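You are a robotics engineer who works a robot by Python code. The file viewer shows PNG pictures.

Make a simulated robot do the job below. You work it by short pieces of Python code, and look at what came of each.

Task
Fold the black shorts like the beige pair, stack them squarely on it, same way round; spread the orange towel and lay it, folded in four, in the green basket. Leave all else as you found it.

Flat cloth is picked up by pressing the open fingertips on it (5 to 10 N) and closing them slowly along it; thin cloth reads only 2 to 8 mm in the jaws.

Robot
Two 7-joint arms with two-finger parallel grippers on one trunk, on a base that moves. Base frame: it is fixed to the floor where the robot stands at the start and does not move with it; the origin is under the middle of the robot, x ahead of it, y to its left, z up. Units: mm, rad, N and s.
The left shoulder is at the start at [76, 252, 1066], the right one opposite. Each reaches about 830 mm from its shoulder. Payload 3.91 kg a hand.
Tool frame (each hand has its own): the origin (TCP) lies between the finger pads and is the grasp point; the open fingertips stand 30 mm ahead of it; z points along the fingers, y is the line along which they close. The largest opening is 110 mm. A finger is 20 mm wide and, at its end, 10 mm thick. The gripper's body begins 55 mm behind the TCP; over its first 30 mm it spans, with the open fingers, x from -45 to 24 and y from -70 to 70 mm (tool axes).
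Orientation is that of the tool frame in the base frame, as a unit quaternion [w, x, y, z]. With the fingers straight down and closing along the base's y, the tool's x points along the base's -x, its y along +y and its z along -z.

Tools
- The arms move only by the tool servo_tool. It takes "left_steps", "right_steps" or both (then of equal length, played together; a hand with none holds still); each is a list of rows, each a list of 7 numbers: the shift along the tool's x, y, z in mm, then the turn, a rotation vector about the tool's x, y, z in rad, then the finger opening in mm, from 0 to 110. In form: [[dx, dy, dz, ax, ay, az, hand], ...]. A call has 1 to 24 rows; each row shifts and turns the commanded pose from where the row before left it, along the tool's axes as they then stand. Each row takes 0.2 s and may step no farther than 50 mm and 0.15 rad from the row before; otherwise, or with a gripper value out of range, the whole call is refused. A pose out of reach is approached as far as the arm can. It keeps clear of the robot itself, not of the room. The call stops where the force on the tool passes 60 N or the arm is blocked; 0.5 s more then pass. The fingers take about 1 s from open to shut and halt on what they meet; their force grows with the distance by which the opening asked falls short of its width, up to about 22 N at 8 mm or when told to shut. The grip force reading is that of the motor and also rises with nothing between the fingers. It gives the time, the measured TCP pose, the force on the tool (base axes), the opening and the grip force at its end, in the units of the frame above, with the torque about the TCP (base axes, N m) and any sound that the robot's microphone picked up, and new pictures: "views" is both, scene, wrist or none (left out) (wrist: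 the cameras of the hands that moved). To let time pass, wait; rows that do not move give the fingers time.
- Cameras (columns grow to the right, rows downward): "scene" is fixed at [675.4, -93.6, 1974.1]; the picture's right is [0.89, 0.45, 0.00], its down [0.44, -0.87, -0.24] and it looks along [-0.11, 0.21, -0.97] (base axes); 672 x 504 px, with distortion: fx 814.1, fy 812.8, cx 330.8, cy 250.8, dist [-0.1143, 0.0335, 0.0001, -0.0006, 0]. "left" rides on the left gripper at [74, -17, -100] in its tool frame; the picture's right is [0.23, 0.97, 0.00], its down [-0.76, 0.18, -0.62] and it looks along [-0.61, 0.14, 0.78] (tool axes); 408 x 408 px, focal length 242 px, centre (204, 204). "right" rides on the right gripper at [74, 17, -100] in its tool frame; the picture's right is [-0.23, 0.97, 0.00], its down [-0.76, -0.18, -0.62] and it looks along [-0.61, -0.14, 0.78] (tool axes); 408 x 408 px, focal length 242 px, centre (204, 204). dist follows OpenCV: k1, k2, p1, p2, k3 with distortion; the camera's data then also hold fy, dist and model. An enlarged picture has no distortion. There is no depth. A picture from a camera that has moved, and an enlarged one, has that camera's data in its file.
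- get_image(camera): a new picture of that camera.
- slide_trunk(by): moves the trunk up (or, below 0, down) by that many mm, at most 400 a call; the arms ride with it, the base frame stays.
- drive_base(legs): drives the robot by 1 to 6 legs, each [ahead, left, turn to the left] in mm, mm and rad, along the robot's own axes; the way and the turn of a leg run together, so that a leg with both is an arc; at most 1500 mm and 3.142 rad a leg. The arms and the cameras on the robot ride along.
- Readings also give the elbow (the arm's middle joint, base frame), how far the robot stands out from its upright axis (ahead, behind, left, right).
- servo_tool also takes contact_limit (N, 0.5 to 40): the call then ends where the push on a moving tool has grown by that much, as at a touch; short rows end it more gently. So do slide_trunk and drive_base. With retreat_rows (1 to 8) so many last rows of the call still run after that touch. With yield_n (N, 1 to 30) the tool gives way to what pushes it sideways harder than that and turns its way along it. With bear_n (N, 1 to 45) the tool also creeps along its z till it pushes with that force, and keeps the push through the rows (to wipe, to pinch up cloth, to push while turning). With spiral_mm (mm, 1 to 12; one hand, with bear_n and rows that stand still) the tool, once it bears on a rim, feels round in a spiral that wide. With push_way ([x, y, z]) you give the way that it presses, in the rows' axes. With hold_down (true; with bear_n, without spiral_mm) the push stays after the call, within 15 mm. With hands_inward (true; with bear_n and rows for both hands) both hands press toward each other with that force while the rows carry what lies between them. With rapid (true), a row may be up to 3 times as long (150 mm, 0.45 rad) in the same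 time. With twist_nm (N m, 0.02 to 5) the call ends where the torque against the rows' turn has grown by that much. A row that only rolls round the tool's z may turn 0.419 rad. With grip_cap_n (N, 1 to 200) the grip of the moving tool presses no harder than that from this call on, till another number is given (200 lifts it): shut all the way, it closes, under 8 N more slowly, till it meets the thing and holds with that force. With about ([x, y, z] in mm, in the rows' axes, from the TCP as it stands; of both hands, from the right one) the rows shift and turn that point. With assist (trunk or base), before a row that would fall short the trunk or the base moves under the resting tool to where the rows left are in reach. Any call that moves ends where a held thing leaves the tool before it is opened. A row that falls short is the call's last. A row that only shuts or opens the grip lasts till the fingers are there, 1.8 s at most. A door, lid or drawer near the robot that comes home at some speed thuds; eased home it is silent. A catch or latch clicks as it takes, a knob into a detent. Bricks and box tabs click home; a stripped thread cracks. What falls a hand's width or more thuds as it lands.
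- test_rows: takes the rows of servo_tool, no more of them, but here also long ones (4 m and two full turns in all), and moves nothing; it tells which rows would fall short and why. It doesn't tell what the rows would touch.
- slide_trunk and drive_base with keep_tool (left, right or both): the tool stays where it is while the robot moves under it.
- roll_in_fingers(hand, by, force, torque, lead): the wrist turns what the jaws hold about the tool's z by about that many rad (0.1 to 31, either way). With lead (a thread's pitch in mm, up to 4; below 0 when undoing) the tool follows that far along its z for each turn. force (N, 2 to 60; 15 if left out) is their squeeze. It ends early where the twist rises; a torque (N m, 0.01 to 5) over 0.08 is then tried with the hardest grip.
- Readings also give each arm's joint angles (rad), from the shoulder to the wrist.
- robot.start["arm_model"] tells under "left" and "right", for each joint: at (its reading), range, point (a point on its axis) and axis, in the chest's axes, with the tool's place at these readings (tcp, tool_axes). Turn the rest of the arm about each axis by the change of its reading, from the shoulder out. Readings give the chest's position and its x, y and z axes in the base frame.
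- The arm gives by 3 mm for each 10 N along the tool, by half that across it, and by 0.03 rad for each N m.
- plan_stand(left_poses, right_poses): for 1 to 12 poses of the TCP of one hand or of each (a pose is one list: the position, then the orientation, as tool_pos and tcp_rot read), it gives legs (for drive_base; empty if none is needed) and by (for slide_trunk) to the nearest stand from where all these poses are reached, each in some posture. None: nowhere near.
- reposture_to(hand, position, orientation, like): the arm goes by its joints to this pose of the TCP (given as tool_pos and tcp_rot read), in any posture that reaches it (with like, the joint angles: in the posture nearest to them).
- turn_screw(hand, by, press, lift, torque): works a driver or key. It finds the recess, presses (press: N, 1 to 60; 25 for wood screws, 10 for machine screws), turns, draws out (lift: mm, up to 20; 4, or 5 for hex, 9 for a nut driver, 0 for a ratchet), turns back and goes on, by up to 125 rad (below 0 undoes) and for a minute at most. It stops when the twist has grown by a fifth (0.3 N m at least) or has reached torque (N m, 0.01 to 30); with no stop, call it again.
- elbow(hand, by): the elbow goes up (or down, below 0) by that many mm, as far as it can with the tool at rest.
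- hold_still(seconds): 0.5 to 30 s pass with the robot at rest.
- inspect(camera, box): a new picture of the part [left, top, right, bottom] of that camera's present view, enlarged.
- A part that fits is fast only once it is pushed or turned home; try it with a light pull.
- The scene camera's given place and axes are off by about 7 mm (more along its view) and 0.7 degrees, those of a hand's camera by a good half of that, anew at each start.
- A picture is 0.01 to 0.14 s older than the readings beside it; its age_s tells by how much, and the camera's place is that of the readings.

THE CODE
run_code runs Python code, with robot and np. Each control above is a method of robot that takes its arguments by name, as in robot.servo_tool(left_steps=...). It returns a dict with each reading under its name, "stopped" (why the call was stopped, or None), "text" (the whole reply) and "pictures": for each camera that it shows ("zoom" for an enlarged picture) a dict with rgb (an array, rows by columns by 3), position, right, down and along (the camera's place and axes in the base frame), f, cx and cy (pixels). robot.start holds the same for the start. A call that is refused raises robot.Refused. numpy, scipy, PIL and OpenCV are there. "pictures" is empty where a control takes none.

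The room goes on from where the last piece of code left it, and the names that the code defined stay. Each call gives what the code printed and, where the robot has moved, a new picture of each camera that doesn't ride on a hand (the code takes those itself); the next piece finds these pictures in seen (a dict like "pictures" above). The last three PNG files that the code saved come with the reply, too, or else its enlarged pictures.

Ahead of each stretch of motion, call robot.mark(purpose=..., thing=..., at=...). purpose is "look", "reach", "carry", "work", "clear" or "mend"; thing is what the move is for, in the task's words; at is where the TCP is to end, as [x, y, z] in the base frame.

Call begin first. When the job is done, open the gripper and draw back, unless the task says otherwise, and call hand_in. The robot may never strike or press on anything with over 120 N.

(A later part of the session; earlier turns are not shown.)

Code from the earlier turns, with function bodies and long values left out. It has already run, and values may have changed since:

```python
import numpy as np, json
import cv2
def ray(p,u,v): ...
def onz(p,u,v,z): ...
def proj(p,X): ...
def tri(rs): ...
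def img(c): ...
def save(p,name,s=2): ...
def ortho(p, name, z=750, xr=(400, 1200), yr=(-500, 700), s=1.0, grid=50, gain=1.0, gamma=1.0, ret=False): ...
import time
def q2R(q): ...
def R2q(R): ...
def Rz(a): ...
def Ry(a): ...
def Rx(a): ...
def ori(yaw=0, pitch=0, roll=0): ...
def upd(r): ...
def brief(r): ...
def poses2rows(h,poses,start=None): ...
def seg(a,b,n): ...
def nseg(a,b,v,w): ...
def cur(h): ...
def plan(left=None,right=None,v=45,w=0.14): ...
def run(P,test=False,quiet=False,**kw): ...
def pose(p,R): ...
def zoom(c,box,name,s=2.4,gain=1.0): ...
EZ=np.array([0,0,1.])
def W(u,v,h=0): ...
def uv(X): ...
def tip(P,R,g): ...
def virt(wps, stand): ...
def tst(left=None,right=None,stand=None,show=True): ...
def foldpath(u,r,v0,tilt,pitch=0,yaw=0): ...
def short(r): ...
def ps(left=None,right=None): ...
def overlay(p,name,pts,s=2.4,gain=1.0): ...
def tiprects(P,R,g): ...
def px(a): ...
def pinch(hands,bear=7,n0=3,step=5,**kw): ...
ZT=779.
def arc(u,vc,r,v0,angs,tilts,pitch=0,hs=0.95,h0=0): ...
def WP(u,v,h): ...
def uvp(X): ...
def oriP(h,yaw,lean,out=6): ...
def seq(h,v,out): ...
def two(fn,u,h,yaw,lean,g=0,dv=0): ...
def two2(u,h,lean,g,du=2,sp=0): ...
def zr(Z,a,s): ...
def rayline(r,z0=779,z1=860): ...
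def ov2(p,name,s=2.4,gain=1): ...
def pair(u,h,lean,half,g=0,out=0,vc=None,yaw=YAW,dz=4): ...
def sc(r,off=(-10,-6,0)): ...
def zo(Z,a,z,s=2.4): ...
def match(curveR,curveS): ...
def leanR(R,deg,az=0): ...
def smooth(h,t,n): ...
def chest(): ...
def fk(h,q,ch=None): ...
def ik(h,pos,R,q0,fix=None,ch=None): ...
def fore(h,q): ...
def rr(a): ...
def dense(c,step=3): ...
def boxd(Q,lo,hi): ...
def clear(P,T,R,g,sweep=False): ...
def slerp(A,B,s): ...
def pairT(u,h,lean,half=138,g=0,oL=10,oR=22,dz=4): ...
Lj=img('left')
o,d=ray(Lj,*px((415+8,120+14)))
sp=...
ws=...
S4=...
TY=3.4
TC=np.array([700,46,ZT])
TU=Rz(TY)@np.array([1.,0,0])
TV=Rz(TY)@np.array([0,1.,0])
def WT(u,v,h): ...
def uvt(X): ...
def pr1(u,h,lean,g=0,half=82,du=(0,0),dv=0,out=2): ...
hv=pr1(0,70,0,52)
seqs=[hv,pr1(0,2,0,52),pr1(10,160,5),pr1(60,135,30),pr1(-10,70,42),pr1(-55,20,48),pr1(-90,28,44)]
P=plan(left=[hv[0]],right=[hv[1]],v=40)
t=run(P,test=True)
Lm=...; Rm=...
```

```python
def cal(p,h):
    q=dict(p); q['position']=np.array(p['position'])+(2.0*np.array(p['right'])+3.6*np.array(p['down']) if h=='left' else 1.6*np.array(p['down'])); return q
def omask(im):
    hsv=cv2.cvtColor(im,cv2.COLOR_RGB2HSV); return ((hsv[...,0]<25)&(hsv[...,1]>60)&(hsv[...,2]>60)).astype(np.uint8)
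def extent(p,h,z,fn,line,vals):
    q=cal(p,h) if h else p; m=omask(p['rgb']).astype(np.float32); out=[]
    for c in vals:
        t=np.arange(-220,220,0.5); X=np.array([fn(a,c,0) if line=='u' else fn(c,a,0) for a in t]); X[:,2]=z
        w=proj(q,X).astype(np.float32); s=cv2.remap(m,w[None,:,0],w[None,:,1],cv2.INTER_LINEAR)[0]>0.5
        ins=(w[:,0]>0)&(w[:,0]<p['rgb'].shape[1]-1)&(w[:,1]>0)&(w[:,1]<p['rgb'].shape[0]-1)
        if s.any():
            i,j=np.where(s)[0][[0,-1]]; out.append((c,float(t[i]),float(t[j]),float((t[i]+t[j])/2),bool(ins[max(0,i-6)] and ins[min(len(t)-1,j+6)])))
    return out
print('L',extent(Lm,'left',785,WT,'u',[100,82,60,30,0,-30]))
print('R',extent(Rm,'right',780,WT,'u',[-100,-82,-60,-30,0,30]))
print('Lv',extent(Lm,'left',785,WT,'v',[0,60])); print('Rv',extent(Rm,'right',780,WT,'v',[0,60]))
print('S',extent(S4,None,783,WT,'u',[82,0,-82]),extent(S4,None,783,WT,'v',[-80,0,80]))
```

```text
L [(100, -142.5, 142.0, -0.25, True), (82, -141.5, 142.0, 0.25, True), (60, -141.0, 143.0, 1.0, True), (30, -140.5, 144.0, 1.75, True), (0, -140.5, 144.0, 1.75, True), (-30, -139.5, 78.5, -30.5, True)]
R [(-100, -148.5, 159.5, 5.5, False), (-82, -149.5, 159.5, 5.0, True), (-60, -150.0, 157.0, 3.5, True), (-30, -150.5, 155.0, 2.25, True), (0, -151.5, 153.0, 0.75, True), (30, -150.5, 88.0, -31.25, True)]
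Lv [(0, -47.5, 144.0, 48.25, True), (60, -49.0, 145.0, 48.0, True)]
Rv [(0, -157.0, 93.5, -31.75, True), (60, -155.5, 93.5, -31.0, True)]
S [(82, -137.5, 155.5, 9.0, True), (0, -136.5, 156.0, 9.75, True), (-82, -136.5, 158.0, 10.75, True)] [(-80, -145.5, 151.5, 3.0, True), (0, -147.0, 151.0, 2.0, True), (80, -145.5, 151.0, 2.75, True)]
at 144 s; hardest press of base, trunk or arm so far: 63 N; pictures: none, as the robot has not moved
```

```python
DU=(2,4)
a=pr1(0,16,0,52,du=DU); b=pr1(0,-8,0,52,du=DU)
robot.mark(purpose='reach',thing='orange towel',at=[float(x) for x in WT(4,-82,33).round()])
run(plan(left=[a[0]],right=[a[1]],v=28),quiet=True)
r=run(plan(left=[b[0]],right=[b[1]],v=4),contact_limit=3)
robot.mark(purpose='work',thing='orange towel',at=[float(x) for x in WT(4,-82,33).round()])
r=pinch(['left','right'],bear=8,n0=2,step=5)
Ln=img('left');Rn=img('right'); overlay(Ln,'l1.png',[],gain=0.9); overlay(Rn,'r1.png',[],gain=1.0)
```

```text
t 146.3 stopped stopped in row 6 (right hand): the force on the tool changed by as much as was asked; the commanded pose now lies on the row's line, as far along as the tool got
  left [697.1, 128.7, 814.0] z [-0.   -0.04 -1.  ] y [ 1.    0.06 -0.  ] F [0.9, 0.3, 1.4] w 52.4 gf 0.1 elb [504.9, 375.0, 1028.1] q [2.018, -0.084, -1.59, 0.976, 1.503, -1.471, -0.52]
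  right [708.9, -37.1, 810.4] z [-0.    0.03 -1.  ] y [-1.   -0.06  0.  ] F [0.4, 0.0, 1.9] w 49.8 gf 0.6 elb [486.0, -253.0, 965.9] q [1.726, 0.648, -1.148, 1.515, 1.265, -1.691, -0.784]
   left joints allow a turn about the tool's z of: [2.443, -3.491] | right joints allow a turn about the tool's z of: [3.84, -2.269] | trunk travel left (down, up): [-329.0, 186.0] | robot x, y, heading: [113.3, 151.3, 0.067] | stands out: [640.0, 310.0, 310.0, 510.0] | chest position: [175.5, 157.3, 1076.3] | hardest press of base, trunk or arm so far: 63 N | stops so far: 1 | stopped in row 6 (right hand): the force on the tool changed by as much as was asked; the commanded pose now lies on the row's line, as far along as the tool got
t 154.2 stopped None
  left [695.8, 128.6, 813.1] z [ 0.   -0.04 -1.  ] y [1.   0.06 0.  ] F [-0.5, 0.5, 7.1] w 6.0 gf 6.8 elb [504.9, 376.1, 1025.9] q [2.011, -0.08, -1.583, 0.981, 1.492, -1.47, -0.511]
  right [708.4, -36.4, 809.3] z [-0.01  0.03 -1.  ] y [-1.   -0.06  0.  ] F [-2.7, -1.6, 9.9] w 6.1 gf 6.8 elb [485.9, -252.0, 965.0] q [1.723, 0.644, -1.148, 1.51, 1.262, -1.693, -0.782]
   left joints allow a turn about the tool's z of: [2.443, -3.491] | right joints allow a turn about the tool's z of: [3.84, -2.269] | trunk travel left (down, up): [-329.0, 186.0] | robot x, y, heading: [113.3, 151.3, 0.067] | stands out: [640.0, 310.0, 310.0, 510.0] | chest position: [174.4, 157.7, 1076.5] | hardest press of base, trunk or arm so far: 63 N | stops so far: 1
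at 154 s; hardest press of base, trunk or arm so far: 63 N; pictures: scene, l1.png, r1.png
```

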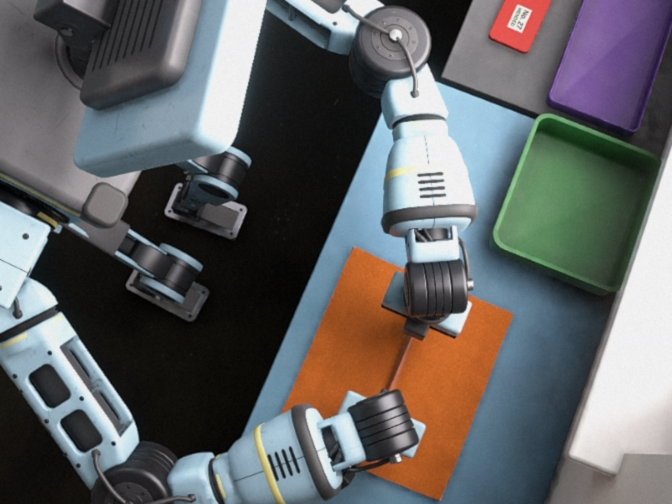

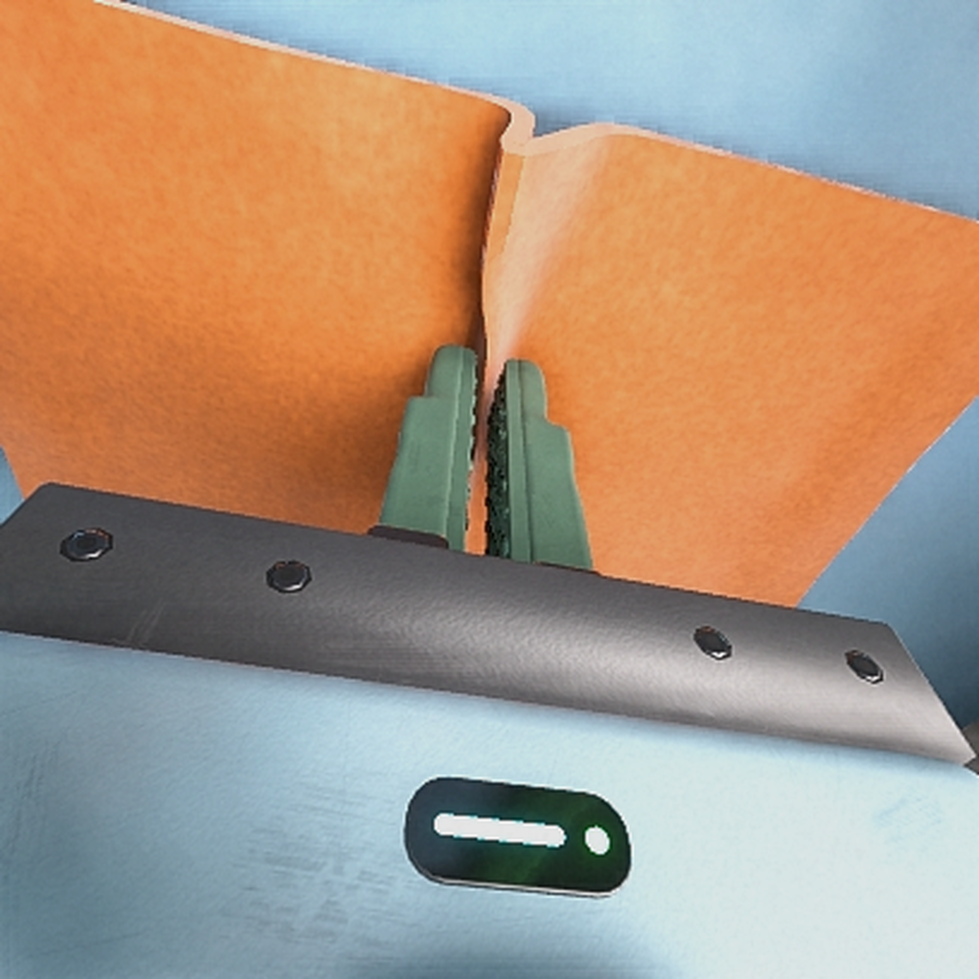

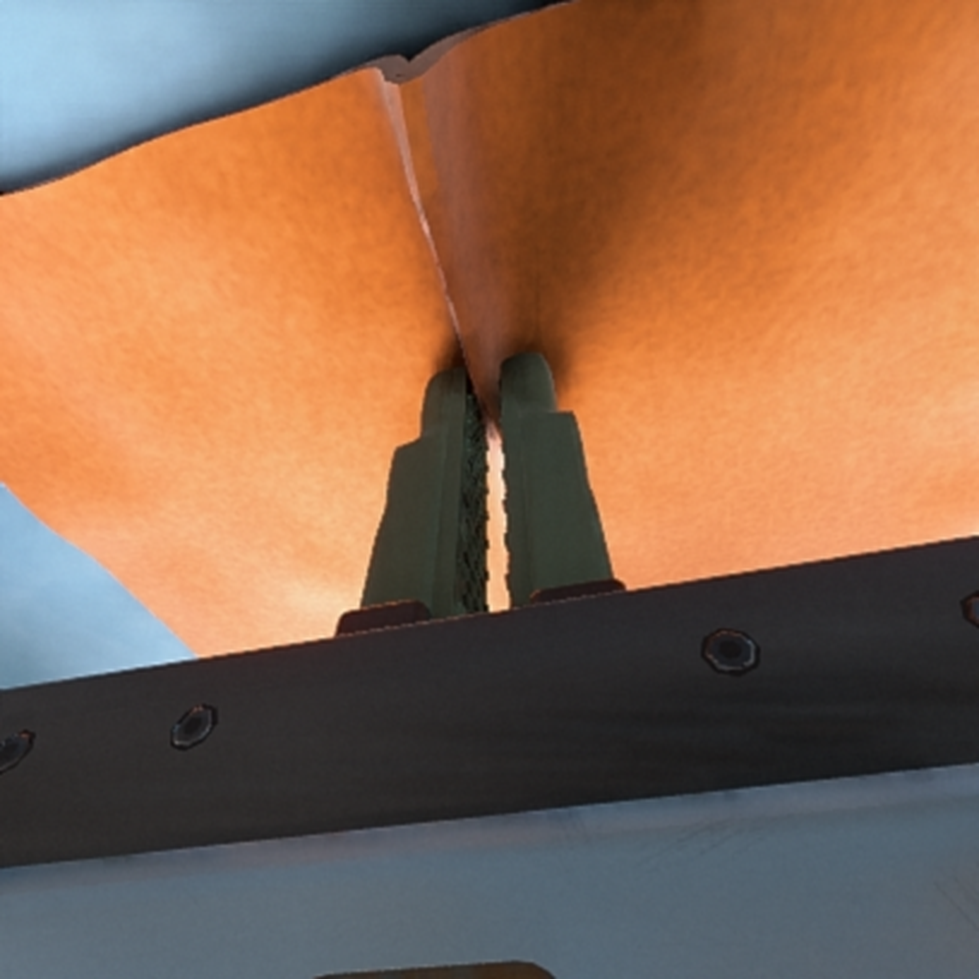

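```python
DU=(0.5,3); HF=82
ws=[pr1(0,30,0,du=DU),pr1(5,150,3,du=DU),pr1(50,142,25,du=DU),pr1(60,120,33,du=DU),pr1(32,94,38,du=DU),pr1(-8,63,43,du=DU),pr1(-43,35,47,du=DU),pr1(-62,19,48,du=DU)]
P=plan(left=[w[0] for w in ws],right=[w[1] for w in ws],v=[14,22,16,12,14,16,16,12],w=0.1)
t=run(P,test=True)
if 'every row' in t['text']:
    robot.mark(purpose='work',thing='orange towel',at=[float(x) for x in ws[-1][1][0].round()])
    r=run(P)
    Ln=img('left');Rn=img('right'); overlay(Ln,'l1.png',[],gain=0.9); overlay(Rn,'r1.png',[],gain=1.0)
    S5=img('scene'); ortho(S5,'o.png',z=787,xr=(480,1000),yr=(-200,330),s=1.8)
```

```text
29 rows: every row is in reach
t 160.9 stopped None
  left [611.8, 124.3, 817.7] z [ 0.74  0.01 -0.67] y [0.67 0.04 0.74] F [1.0, -1.9, -0.5] w 4.1 gf 22.3 elb [508.0, 413.1, 1041.9] q [2.089, 0.024, -1.902, 1.866, 0.627, -1.536, 0.412]
  right [624.0, -40.9, 813.3] z [ 0.74  0.09 -0.67] y [-0.67 -0.04 -0.74] F [-0.1, 2.7, -0.3] w 4.1 gf 22.2 elb [394.9, -353.0, 965.2] q [1.564, 1.042, -1.415, 2.353, 0.312, -1.304, -0.15]
   left joints allow a turn about the tool's z of: [1.571, -3.84] | right joints allow a turn about the tool's z of: [4.712, -3.491] | trunk travel left (down, up): [-329.0, 186.0] | robot x, y, heading: [113.3, 151.3, 0.067] | stands out: [530.0, 310.0, 320.0, 590.0] | chest position: [175.9, 157.5, 1075.9] | hardest press of base, trunk or arm so far: 63 N | stops so far: 1
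at 161 s; hardest press of base, trunk or arm so far: 63 N; pictures: scene, l1.png, r1.png, o.png
```

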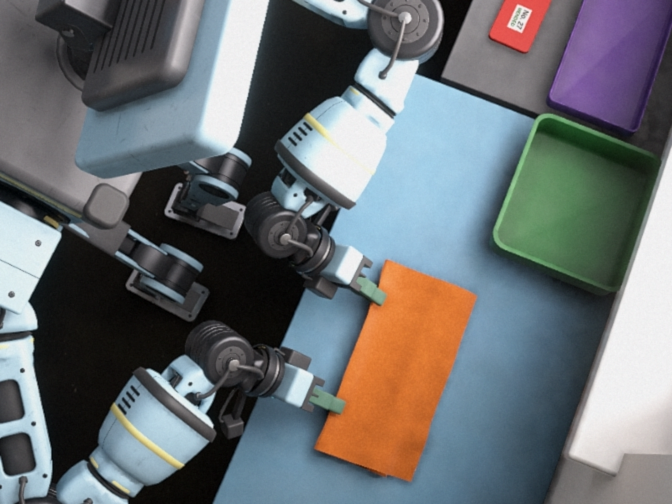

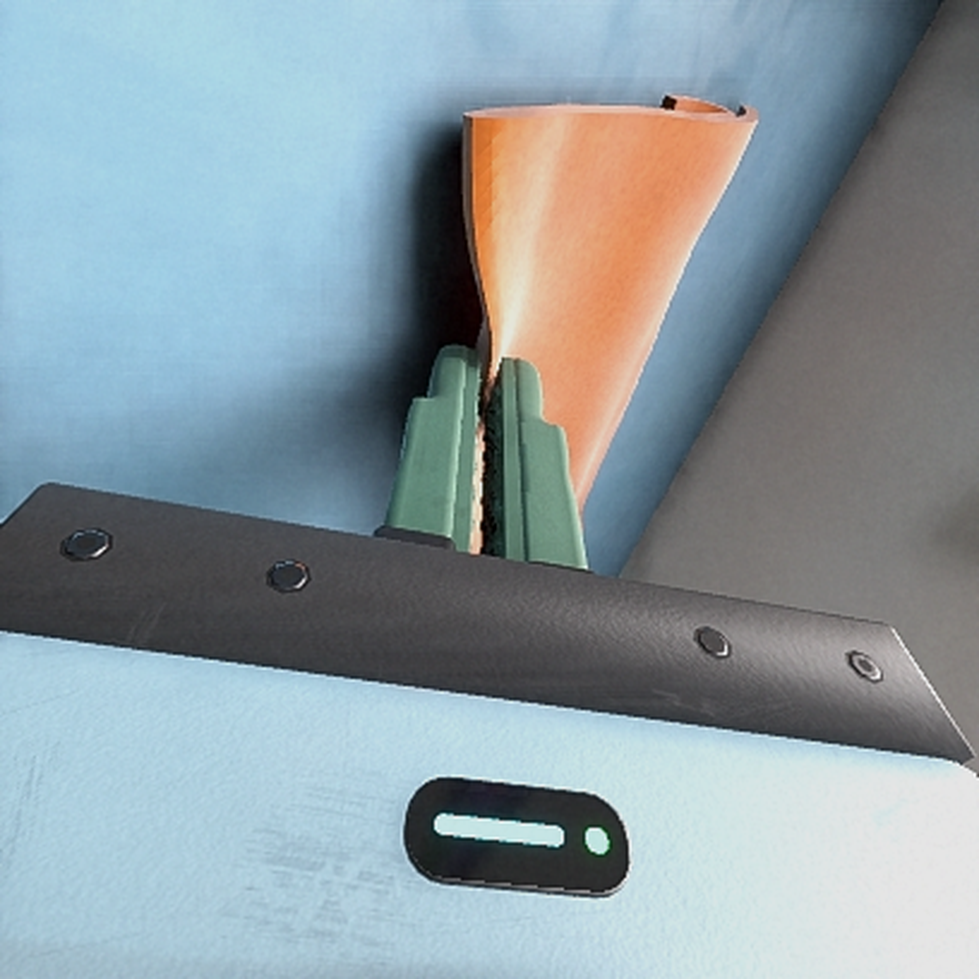

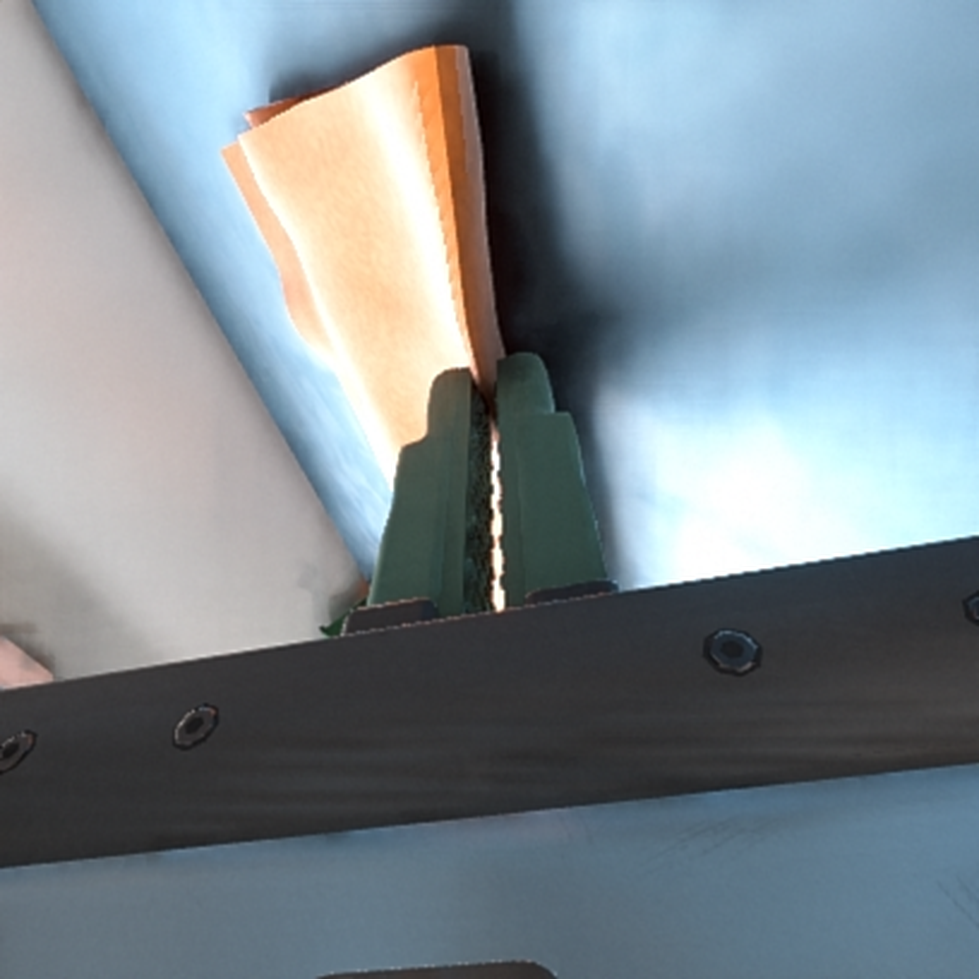

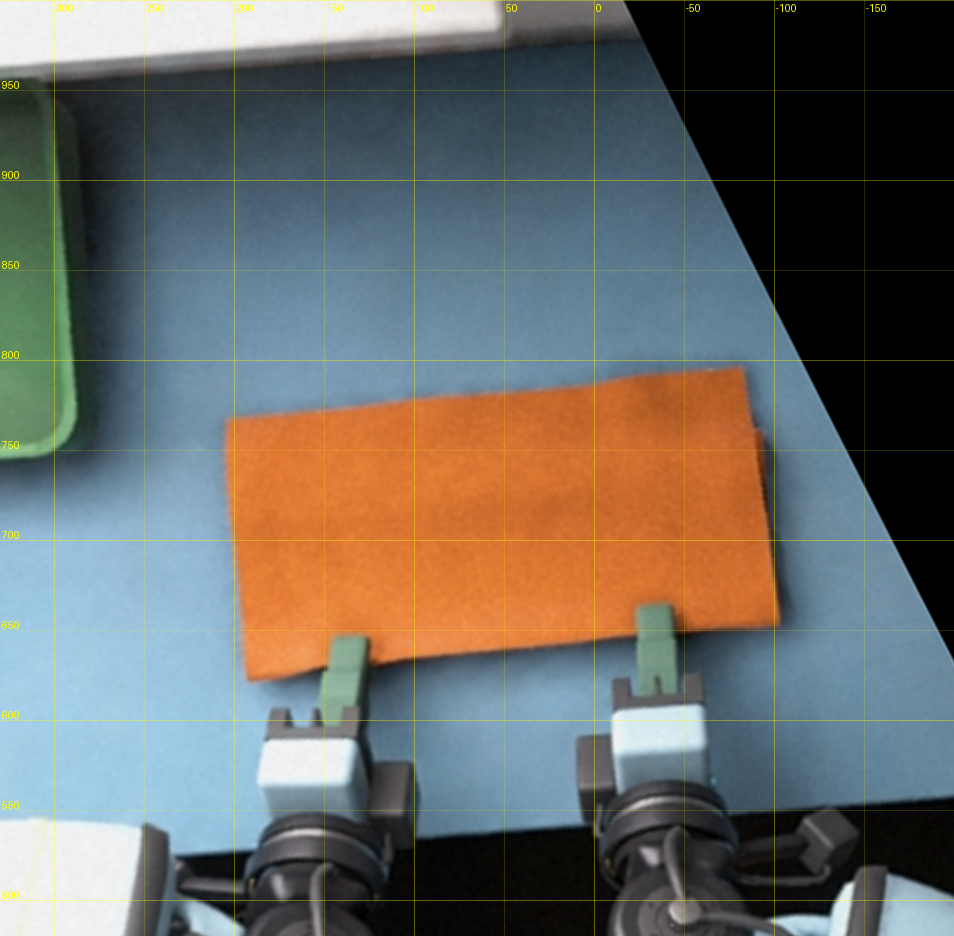

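```python
Za=zoom('left',[250,15,330,95],'l1.png',gain=1.1);Zb=zoom('right',[75,15,175,115],'r1.png',gain=1.1)
Ts=zoom('scene',[330,420,430,495],'z1.png',s=1.6,gain=1.2)
```

```text
at 161 s; hardest press of base, trunk or arm so far: 63 N; pictures: l1.png, r1.png, z1.png
```

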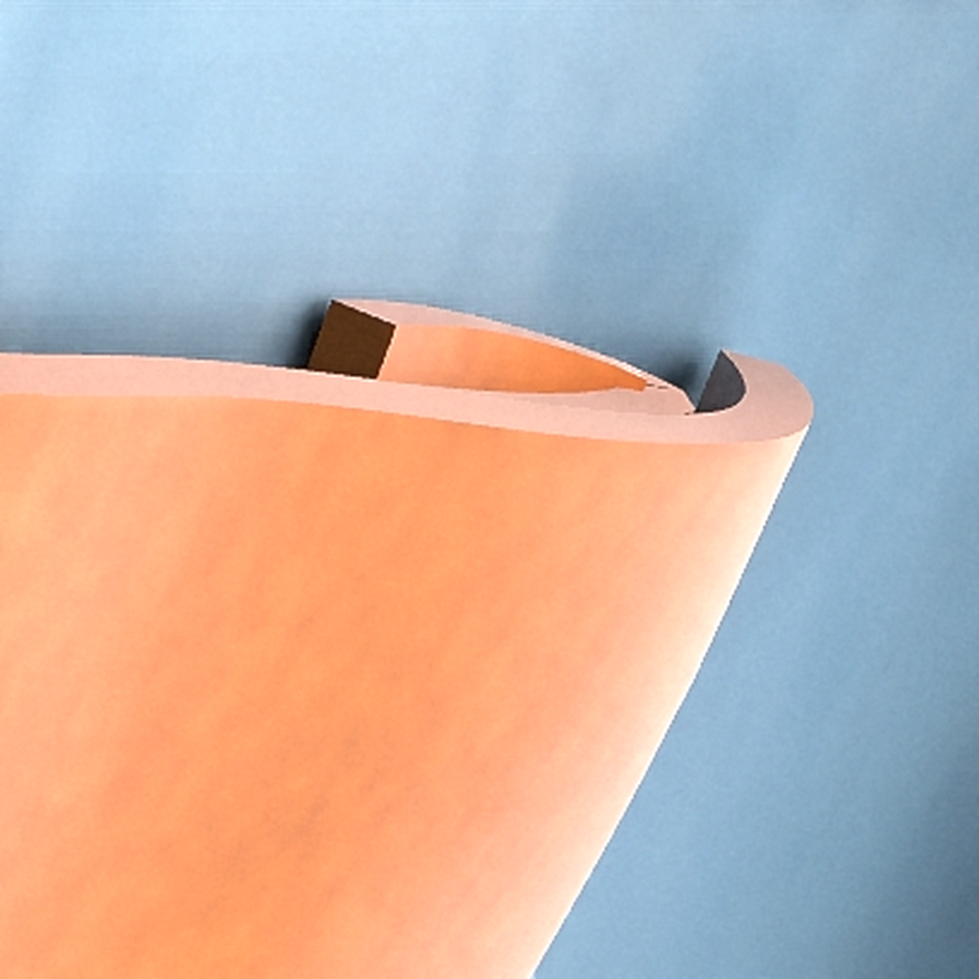

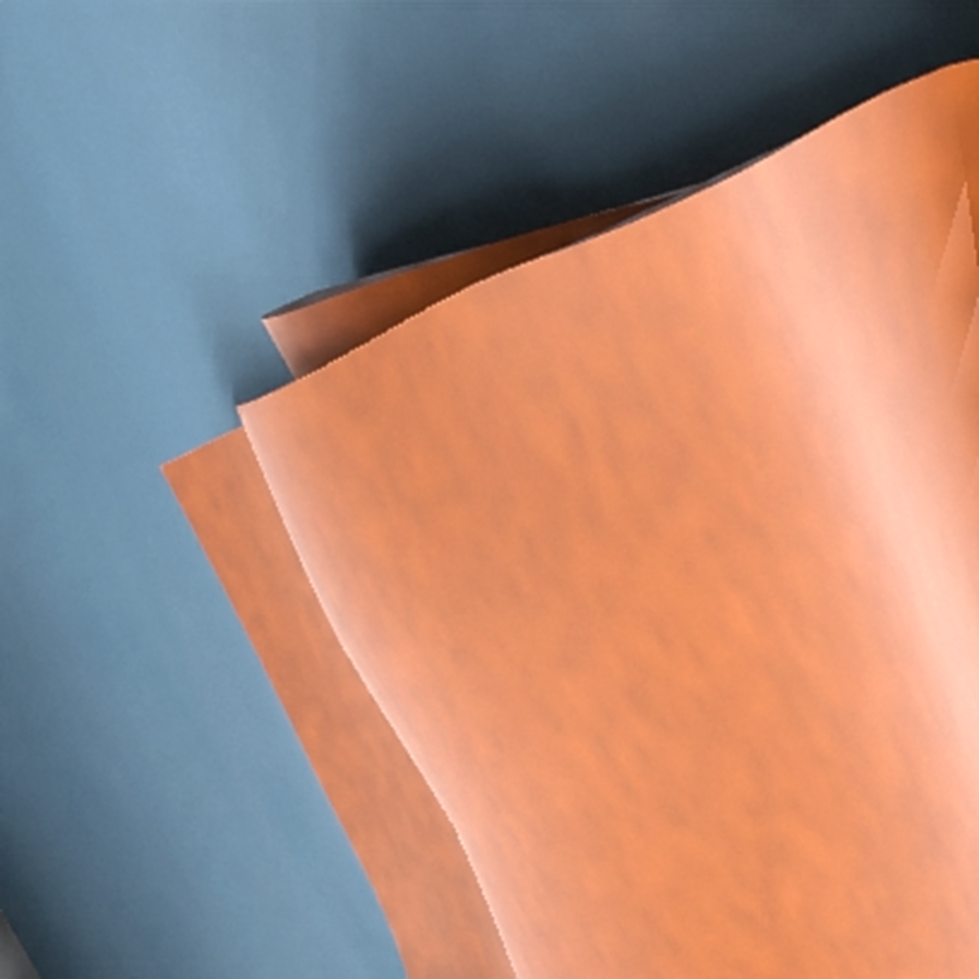

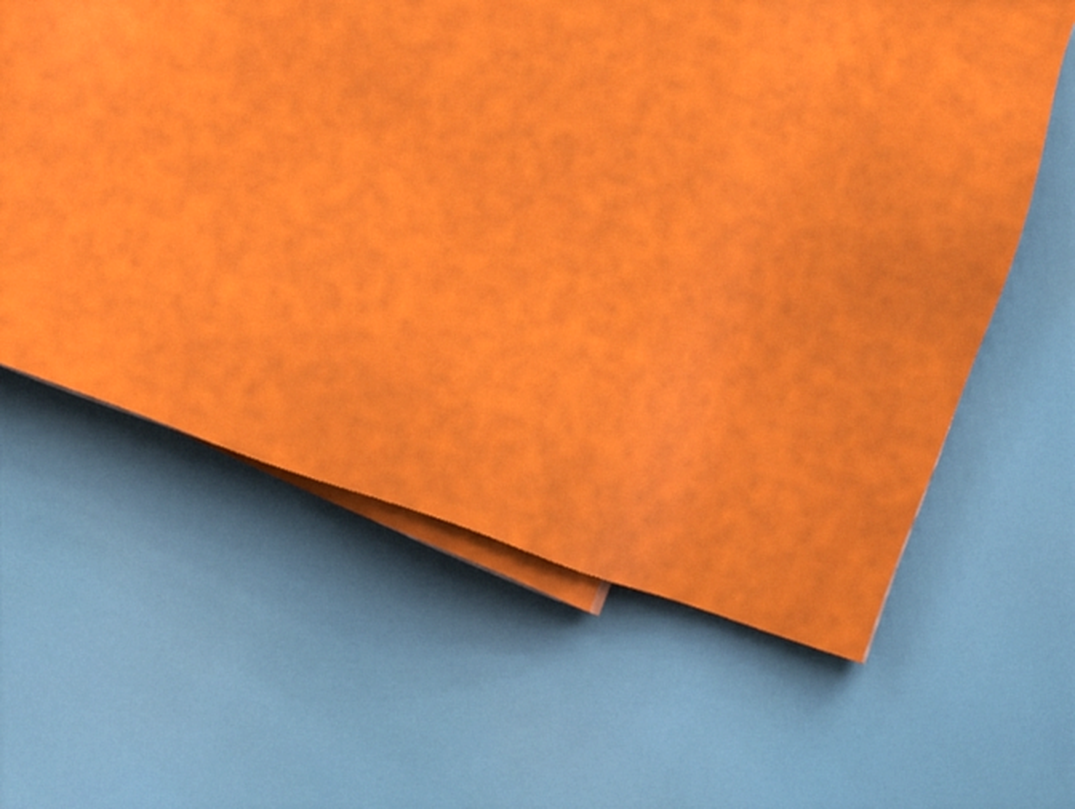

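```python
ws=[pr1(-35,70,44,du=DU),pr1(30,140,38,du=DU),pr1(95,168,34,du=DU)]
P=plan(left=[w[0] for w in ws],right=[w[1] for w in ws],v=[22,22,14],w=0.1)
t=run(P,test=True)
if 'every row' in t['text']:
    robot.mark(purpose='mend',thing='orange towel',at=[float(x) for x in ws[-1][1][0].round()])
    r=run(P)
    time.sleep(1.0)
    Ln=img('left');Rn=img('right'); overlay(Ln,'l1.png',[],gain=0.9); overlay(Rn,'r1.png',[],gain=1.0)
```

```text
14 rows: every row is in reach
t 164.2 stopped None
  left [773.9, 133.7, 975.8] z [ 0.56 -0.01 -0.83] y [0.83 0.05 0.56] F [0.3, -0.5, -0.6] w 4.1 gf 22.1 elb [504.9, 397.1, 1114.2] q [2.274, -0.019, -1.58, 1.162, 1.169, -1.356, -0.367]
  right [786.2, -33.9, 972.1] z [ 0.56  0.07 -0.82] y [-0.82 -0.05 -0.57] F [0.0, 1.4, -0.5] w 4.1 gf 22.3 elb [489.0, -275.0, 1044.1] q [2.004, 0.731, -1.208, 1.665, 1.056, -1.445, -0.7]
   left joints allow a turn about the tool's z of: [2.618, -3.84] | right joints allow a turn about the tool's z of: [4.887, -2.443] | trunk travel left (down, up): [-329.0, 186.0] | robot x, y, heading: [113.3, 151.3, 0.067] | stands out: [680.0, 310.0, 310.0, 530.0] | chest position: [175.7, 157.6, 1077.2] | hardest press of base, trunk or arm so far: 63 N | stops so far: 1
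at 165 s; hardest press of base, trunk or arm so far: 63 N; pictures: scene, l1.png, r1.png
```

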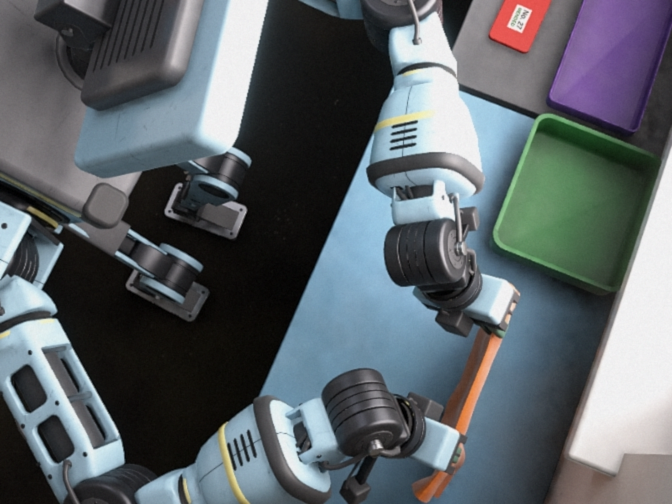

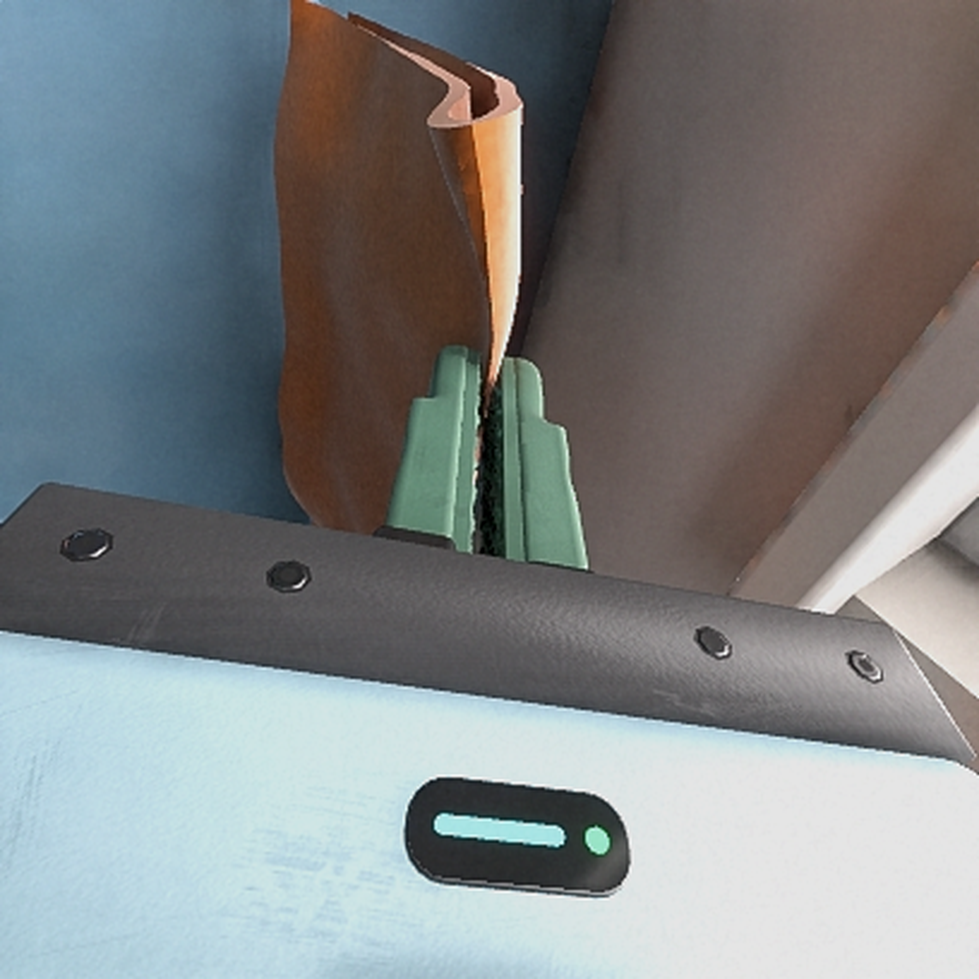

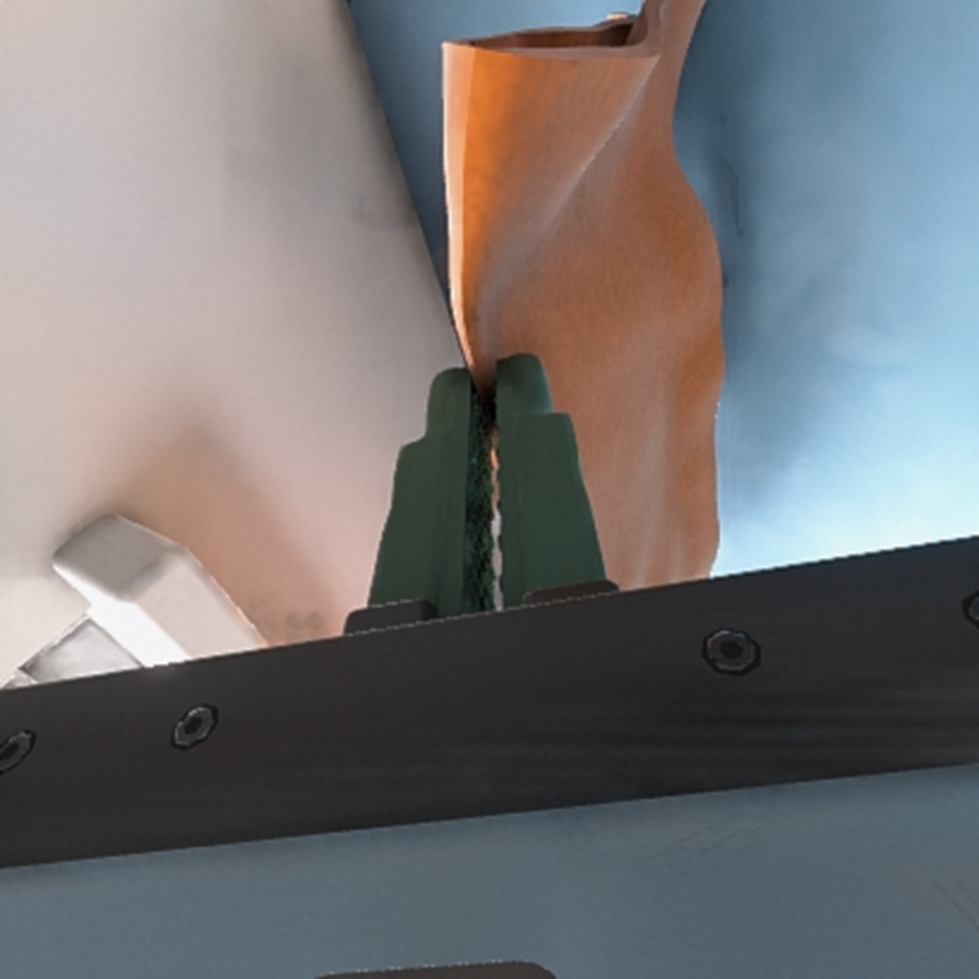

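```python
def onv(p,a,v):
    o,d=ray(p,*px(a)); t=(v-(o-TC)@TV)/(d@TV); return uvt(o+t*d).round()
def onu(p,a,u):
    o,d=ray(p,*px(a)); t=(u-(o-TC)@TU)/(d@TU); return uvt(o+t*d).round()
Lq=cal(Ln,'left');Rq=cal(Rn,'right')
for a in[(291,0),(349,15),(430,122),(520,105)]: print('L',a,onv(Lq,a,144),onv(Lq,a,148),onu(Lq,a,98))
for a in[(276,150),(283,300),(283,450)]: print('L bottom',a,onu(Lq,a,90),onu(Lq,a,100))
for a in[(444,43),(610,15),(660,50),(705,0),(675,130),(721,280),(718,540)]: print('R',a,onv(Rq,a,-150),onu(Rq,a,90),onu(Rq,a,100))
Ts=zoom('scene',[400,270,560,504],'z1.png',s=1.8,gain=1.2)
Za=zoom('left',[105,0,235,130],'l1.png',gain=1.2);Zb=zoom('right',[175,0,305,130],'r1.png',gain=1.2)
```

```text
L (291, 0) [ 85. 144.  64.] [ 66. 148. 118.] [ 98. 141.  26.]
L (349, 15) [100. 144.  68.] [ 77. 148. 121.] [ 98. 144.  73.]
L (430, 122) [ 59. 144. 191.] [ 47. 148. 212.] [ 98. 131. 125.]
L (520, 105) [ 92. 144. 166.] [ 71. 148. 193.] [ 98. 143. 159.]
L bottom (276, 150) [90. 98. 34.] [100.  90.   4.]
L bottom (283, 300) [90. 44. 41.] [100.  29.  11.]
L bottom (283, 450) [ 90. -37.  40.] [100. -62.  10.]
R (444, 43) [ 212. -150.   10.] [  90. -157.  166.] [ 100. -157.  154.]
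R (610, 15) [ 100. -150.   81.] [  90. -151.  102.] [ 100. -150.   80.]
R (660, 50) [  53. -150.  165.] [  90. -139.   71.] [ 100. -136.   46.]
R (705, 0) [  67. -150.  104.] [  90. -145.   34.] [ 100. -143.    4.]
R (675, 130) [  33. -150.  213.] [  90. -117.   62.] [ 100. -111.   35.]
R (721, 280) [  21. -150.  240.] [ 90. -45.  11.] [100. -30. -22.]
R (718, 540) [  16. -150.  255.] [ 90. 129.   4.] [100. 166. -30.]
at 166 s; hardest press of base, trunk or arm so far: 63 N; pictures: z1.png, l1.png, r1.png
```

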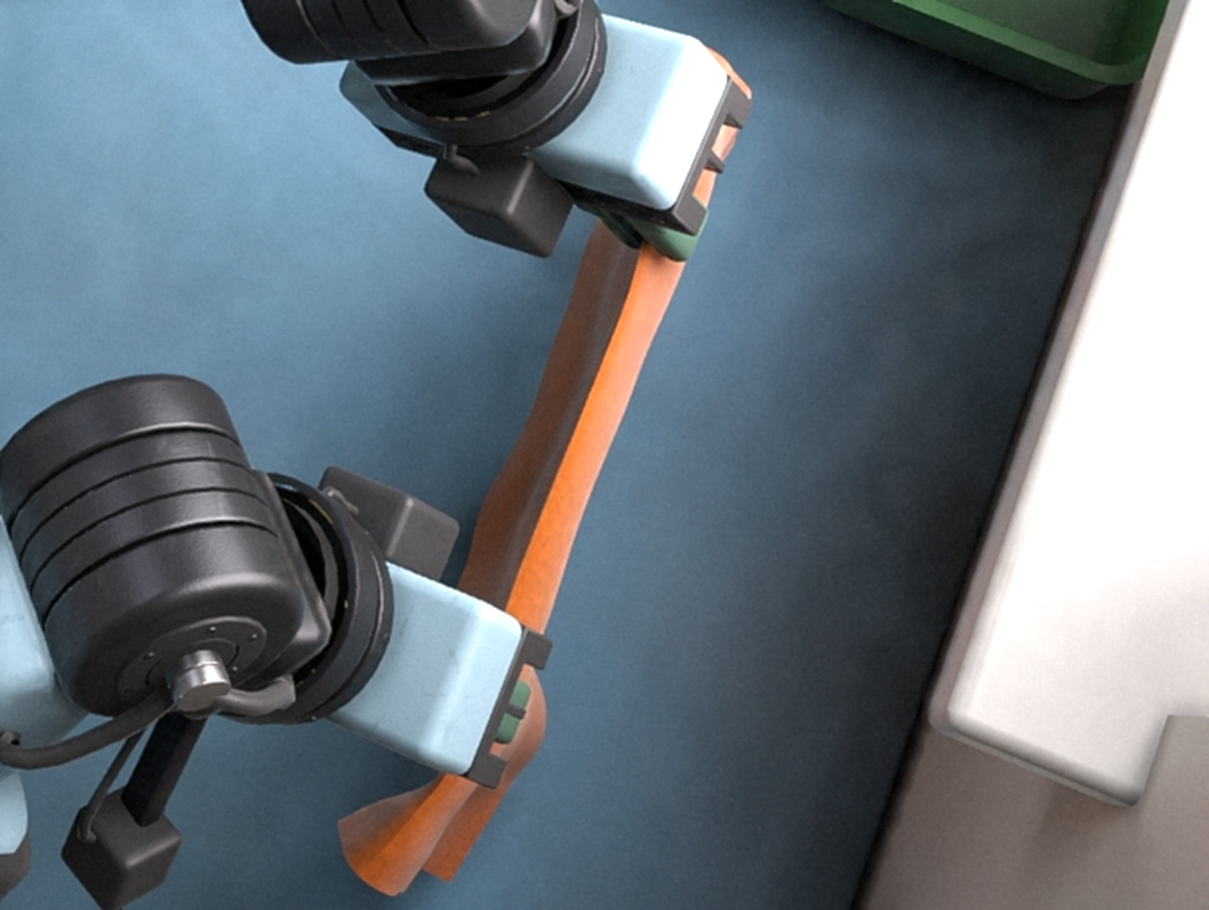

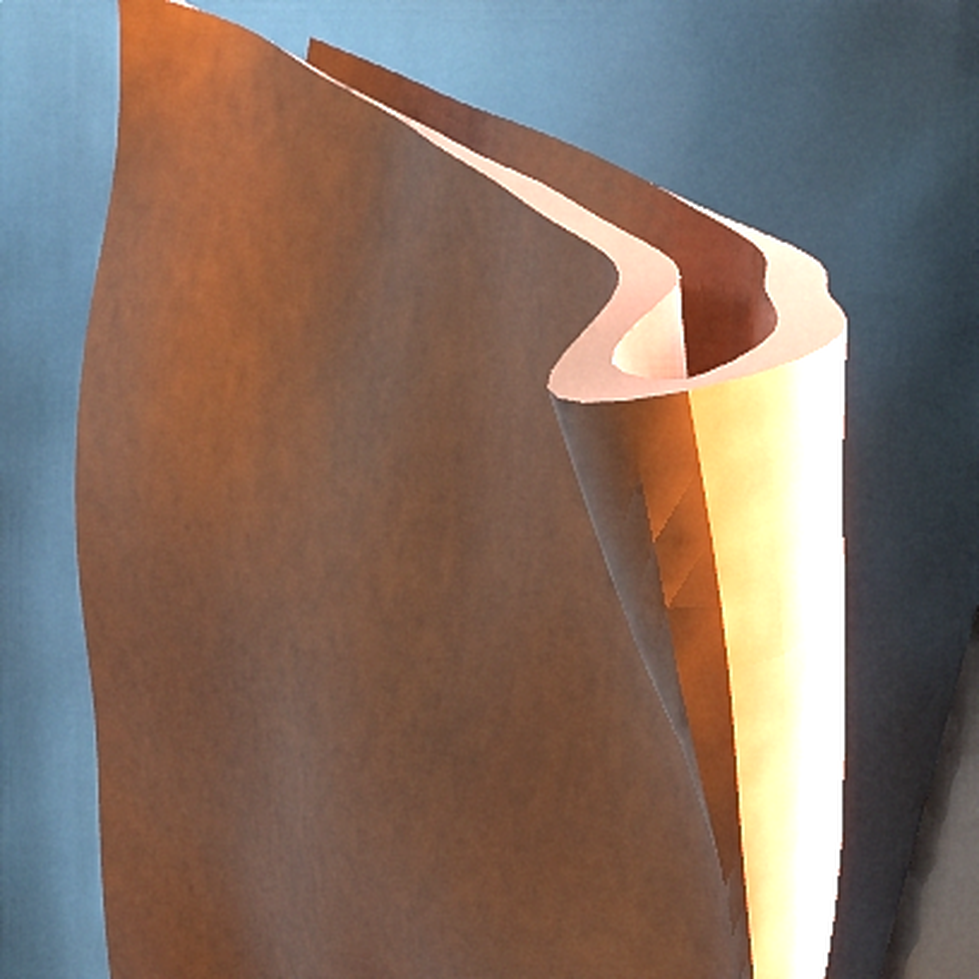

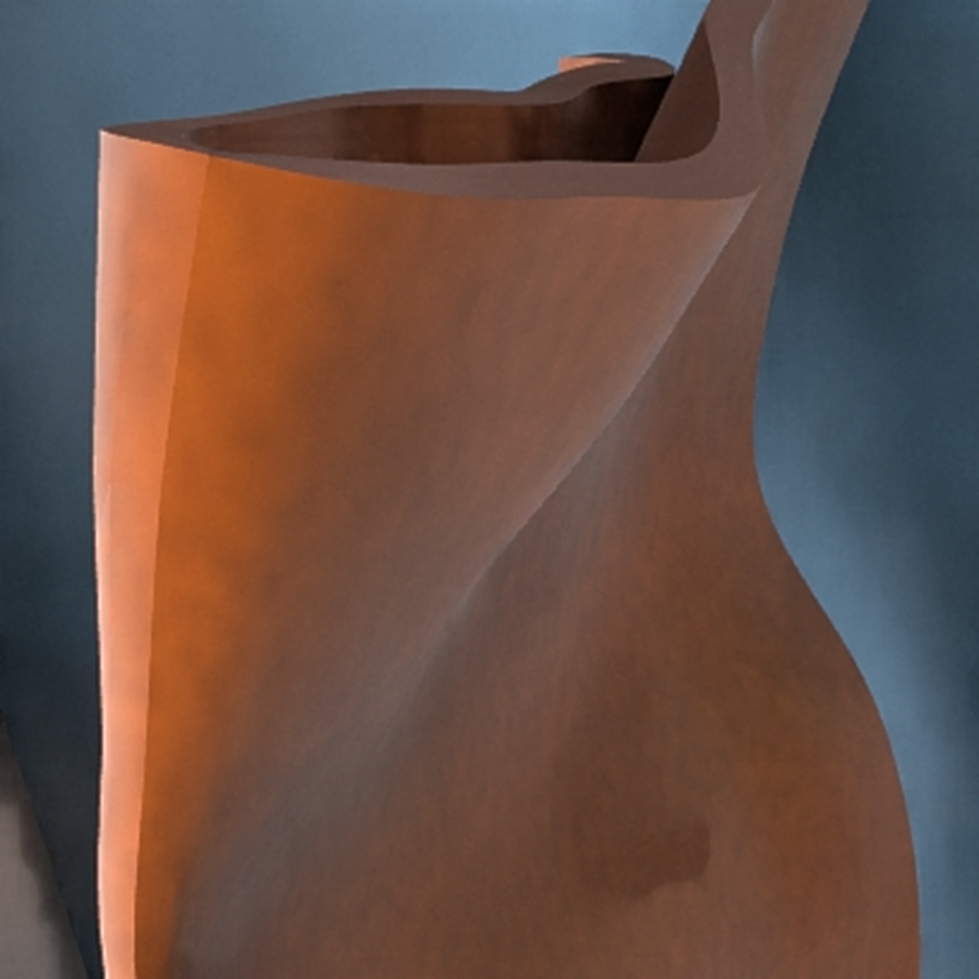

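```python
ws=[pr1(92,150,36,du=DU),pr1(55,135,38,du=DU),pr1(10,120,40,du=DU),pr1(-20,92,43,du=DU),pr1(-50,55,46,du=DU),pr1(-70,19,48,du=DU)]
P=plan(left=[w[0] for w in ws],right=[w[1] for w in ws],v=[10,18,22,20,18,14],w=0.1)
t=run(P,test=True)
if 'every row' in t['text']:
    robot.mark(purpose='work',thing='orange towel',at=[float(x) for x in ws[-1][1][0].round()])
    r=run(P)
    Za=zoom('left',[180,0,340,160],'l1.png',gain=1.1);Zb=zoom('right',[60,0,220,160],'r1.png',gain=1.1)
    S5=img('scene'); ortho(S5,'o.png',z=787,xr=(550,850),yr=(-150,250),s=2.6)
```

```text
18 rows: every row is in reach
t 170.4 stopped None
  left [603.9, 122.3, 822.6] z [ 0.74  0.01 -0.67] y [0.67 0.05 0.74] F [0.7, -1.4, -0.3] w 4.1 gf 22.1 elb [508.8, 410.1, 1048.0] q [2.107, 0.014, -1.908, 1.89, 0.639, -1.557, 0.449]
  right [614.5, -42.4, 819.7] z [ 0.73  0.08 -0.67] y [-0.67 -0.04 -0.74] F [-0.2, 2.3, -0.2] w 4.1 gf 22.1 elb [392.8, -354.1, 966.9] q [1.564, 1.049, -1.403, 2.389, 0.33, -1.344, -0.152]
   left joints allow a turn about the tool's z of: [1.571, -3.84] | right joints allow a turn about the tool's z of: [4.712, -3.491] | trunk travel left (down, up): [-329.0, 186.0] | robot x, y, heading: [113.3, 151.3, 0.067] | stands out: [520.0, 310.0, 320.0, 590.0] | chest position: [175.7, 157.3, 1076.1] | hardest press of base, trunk or arm so far: 63 N | stops so far: 1
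at 170 s; hardest press of base, trunk or arm so far: 63 N; pictures: scene, l1.png, r1.png, o.png
```

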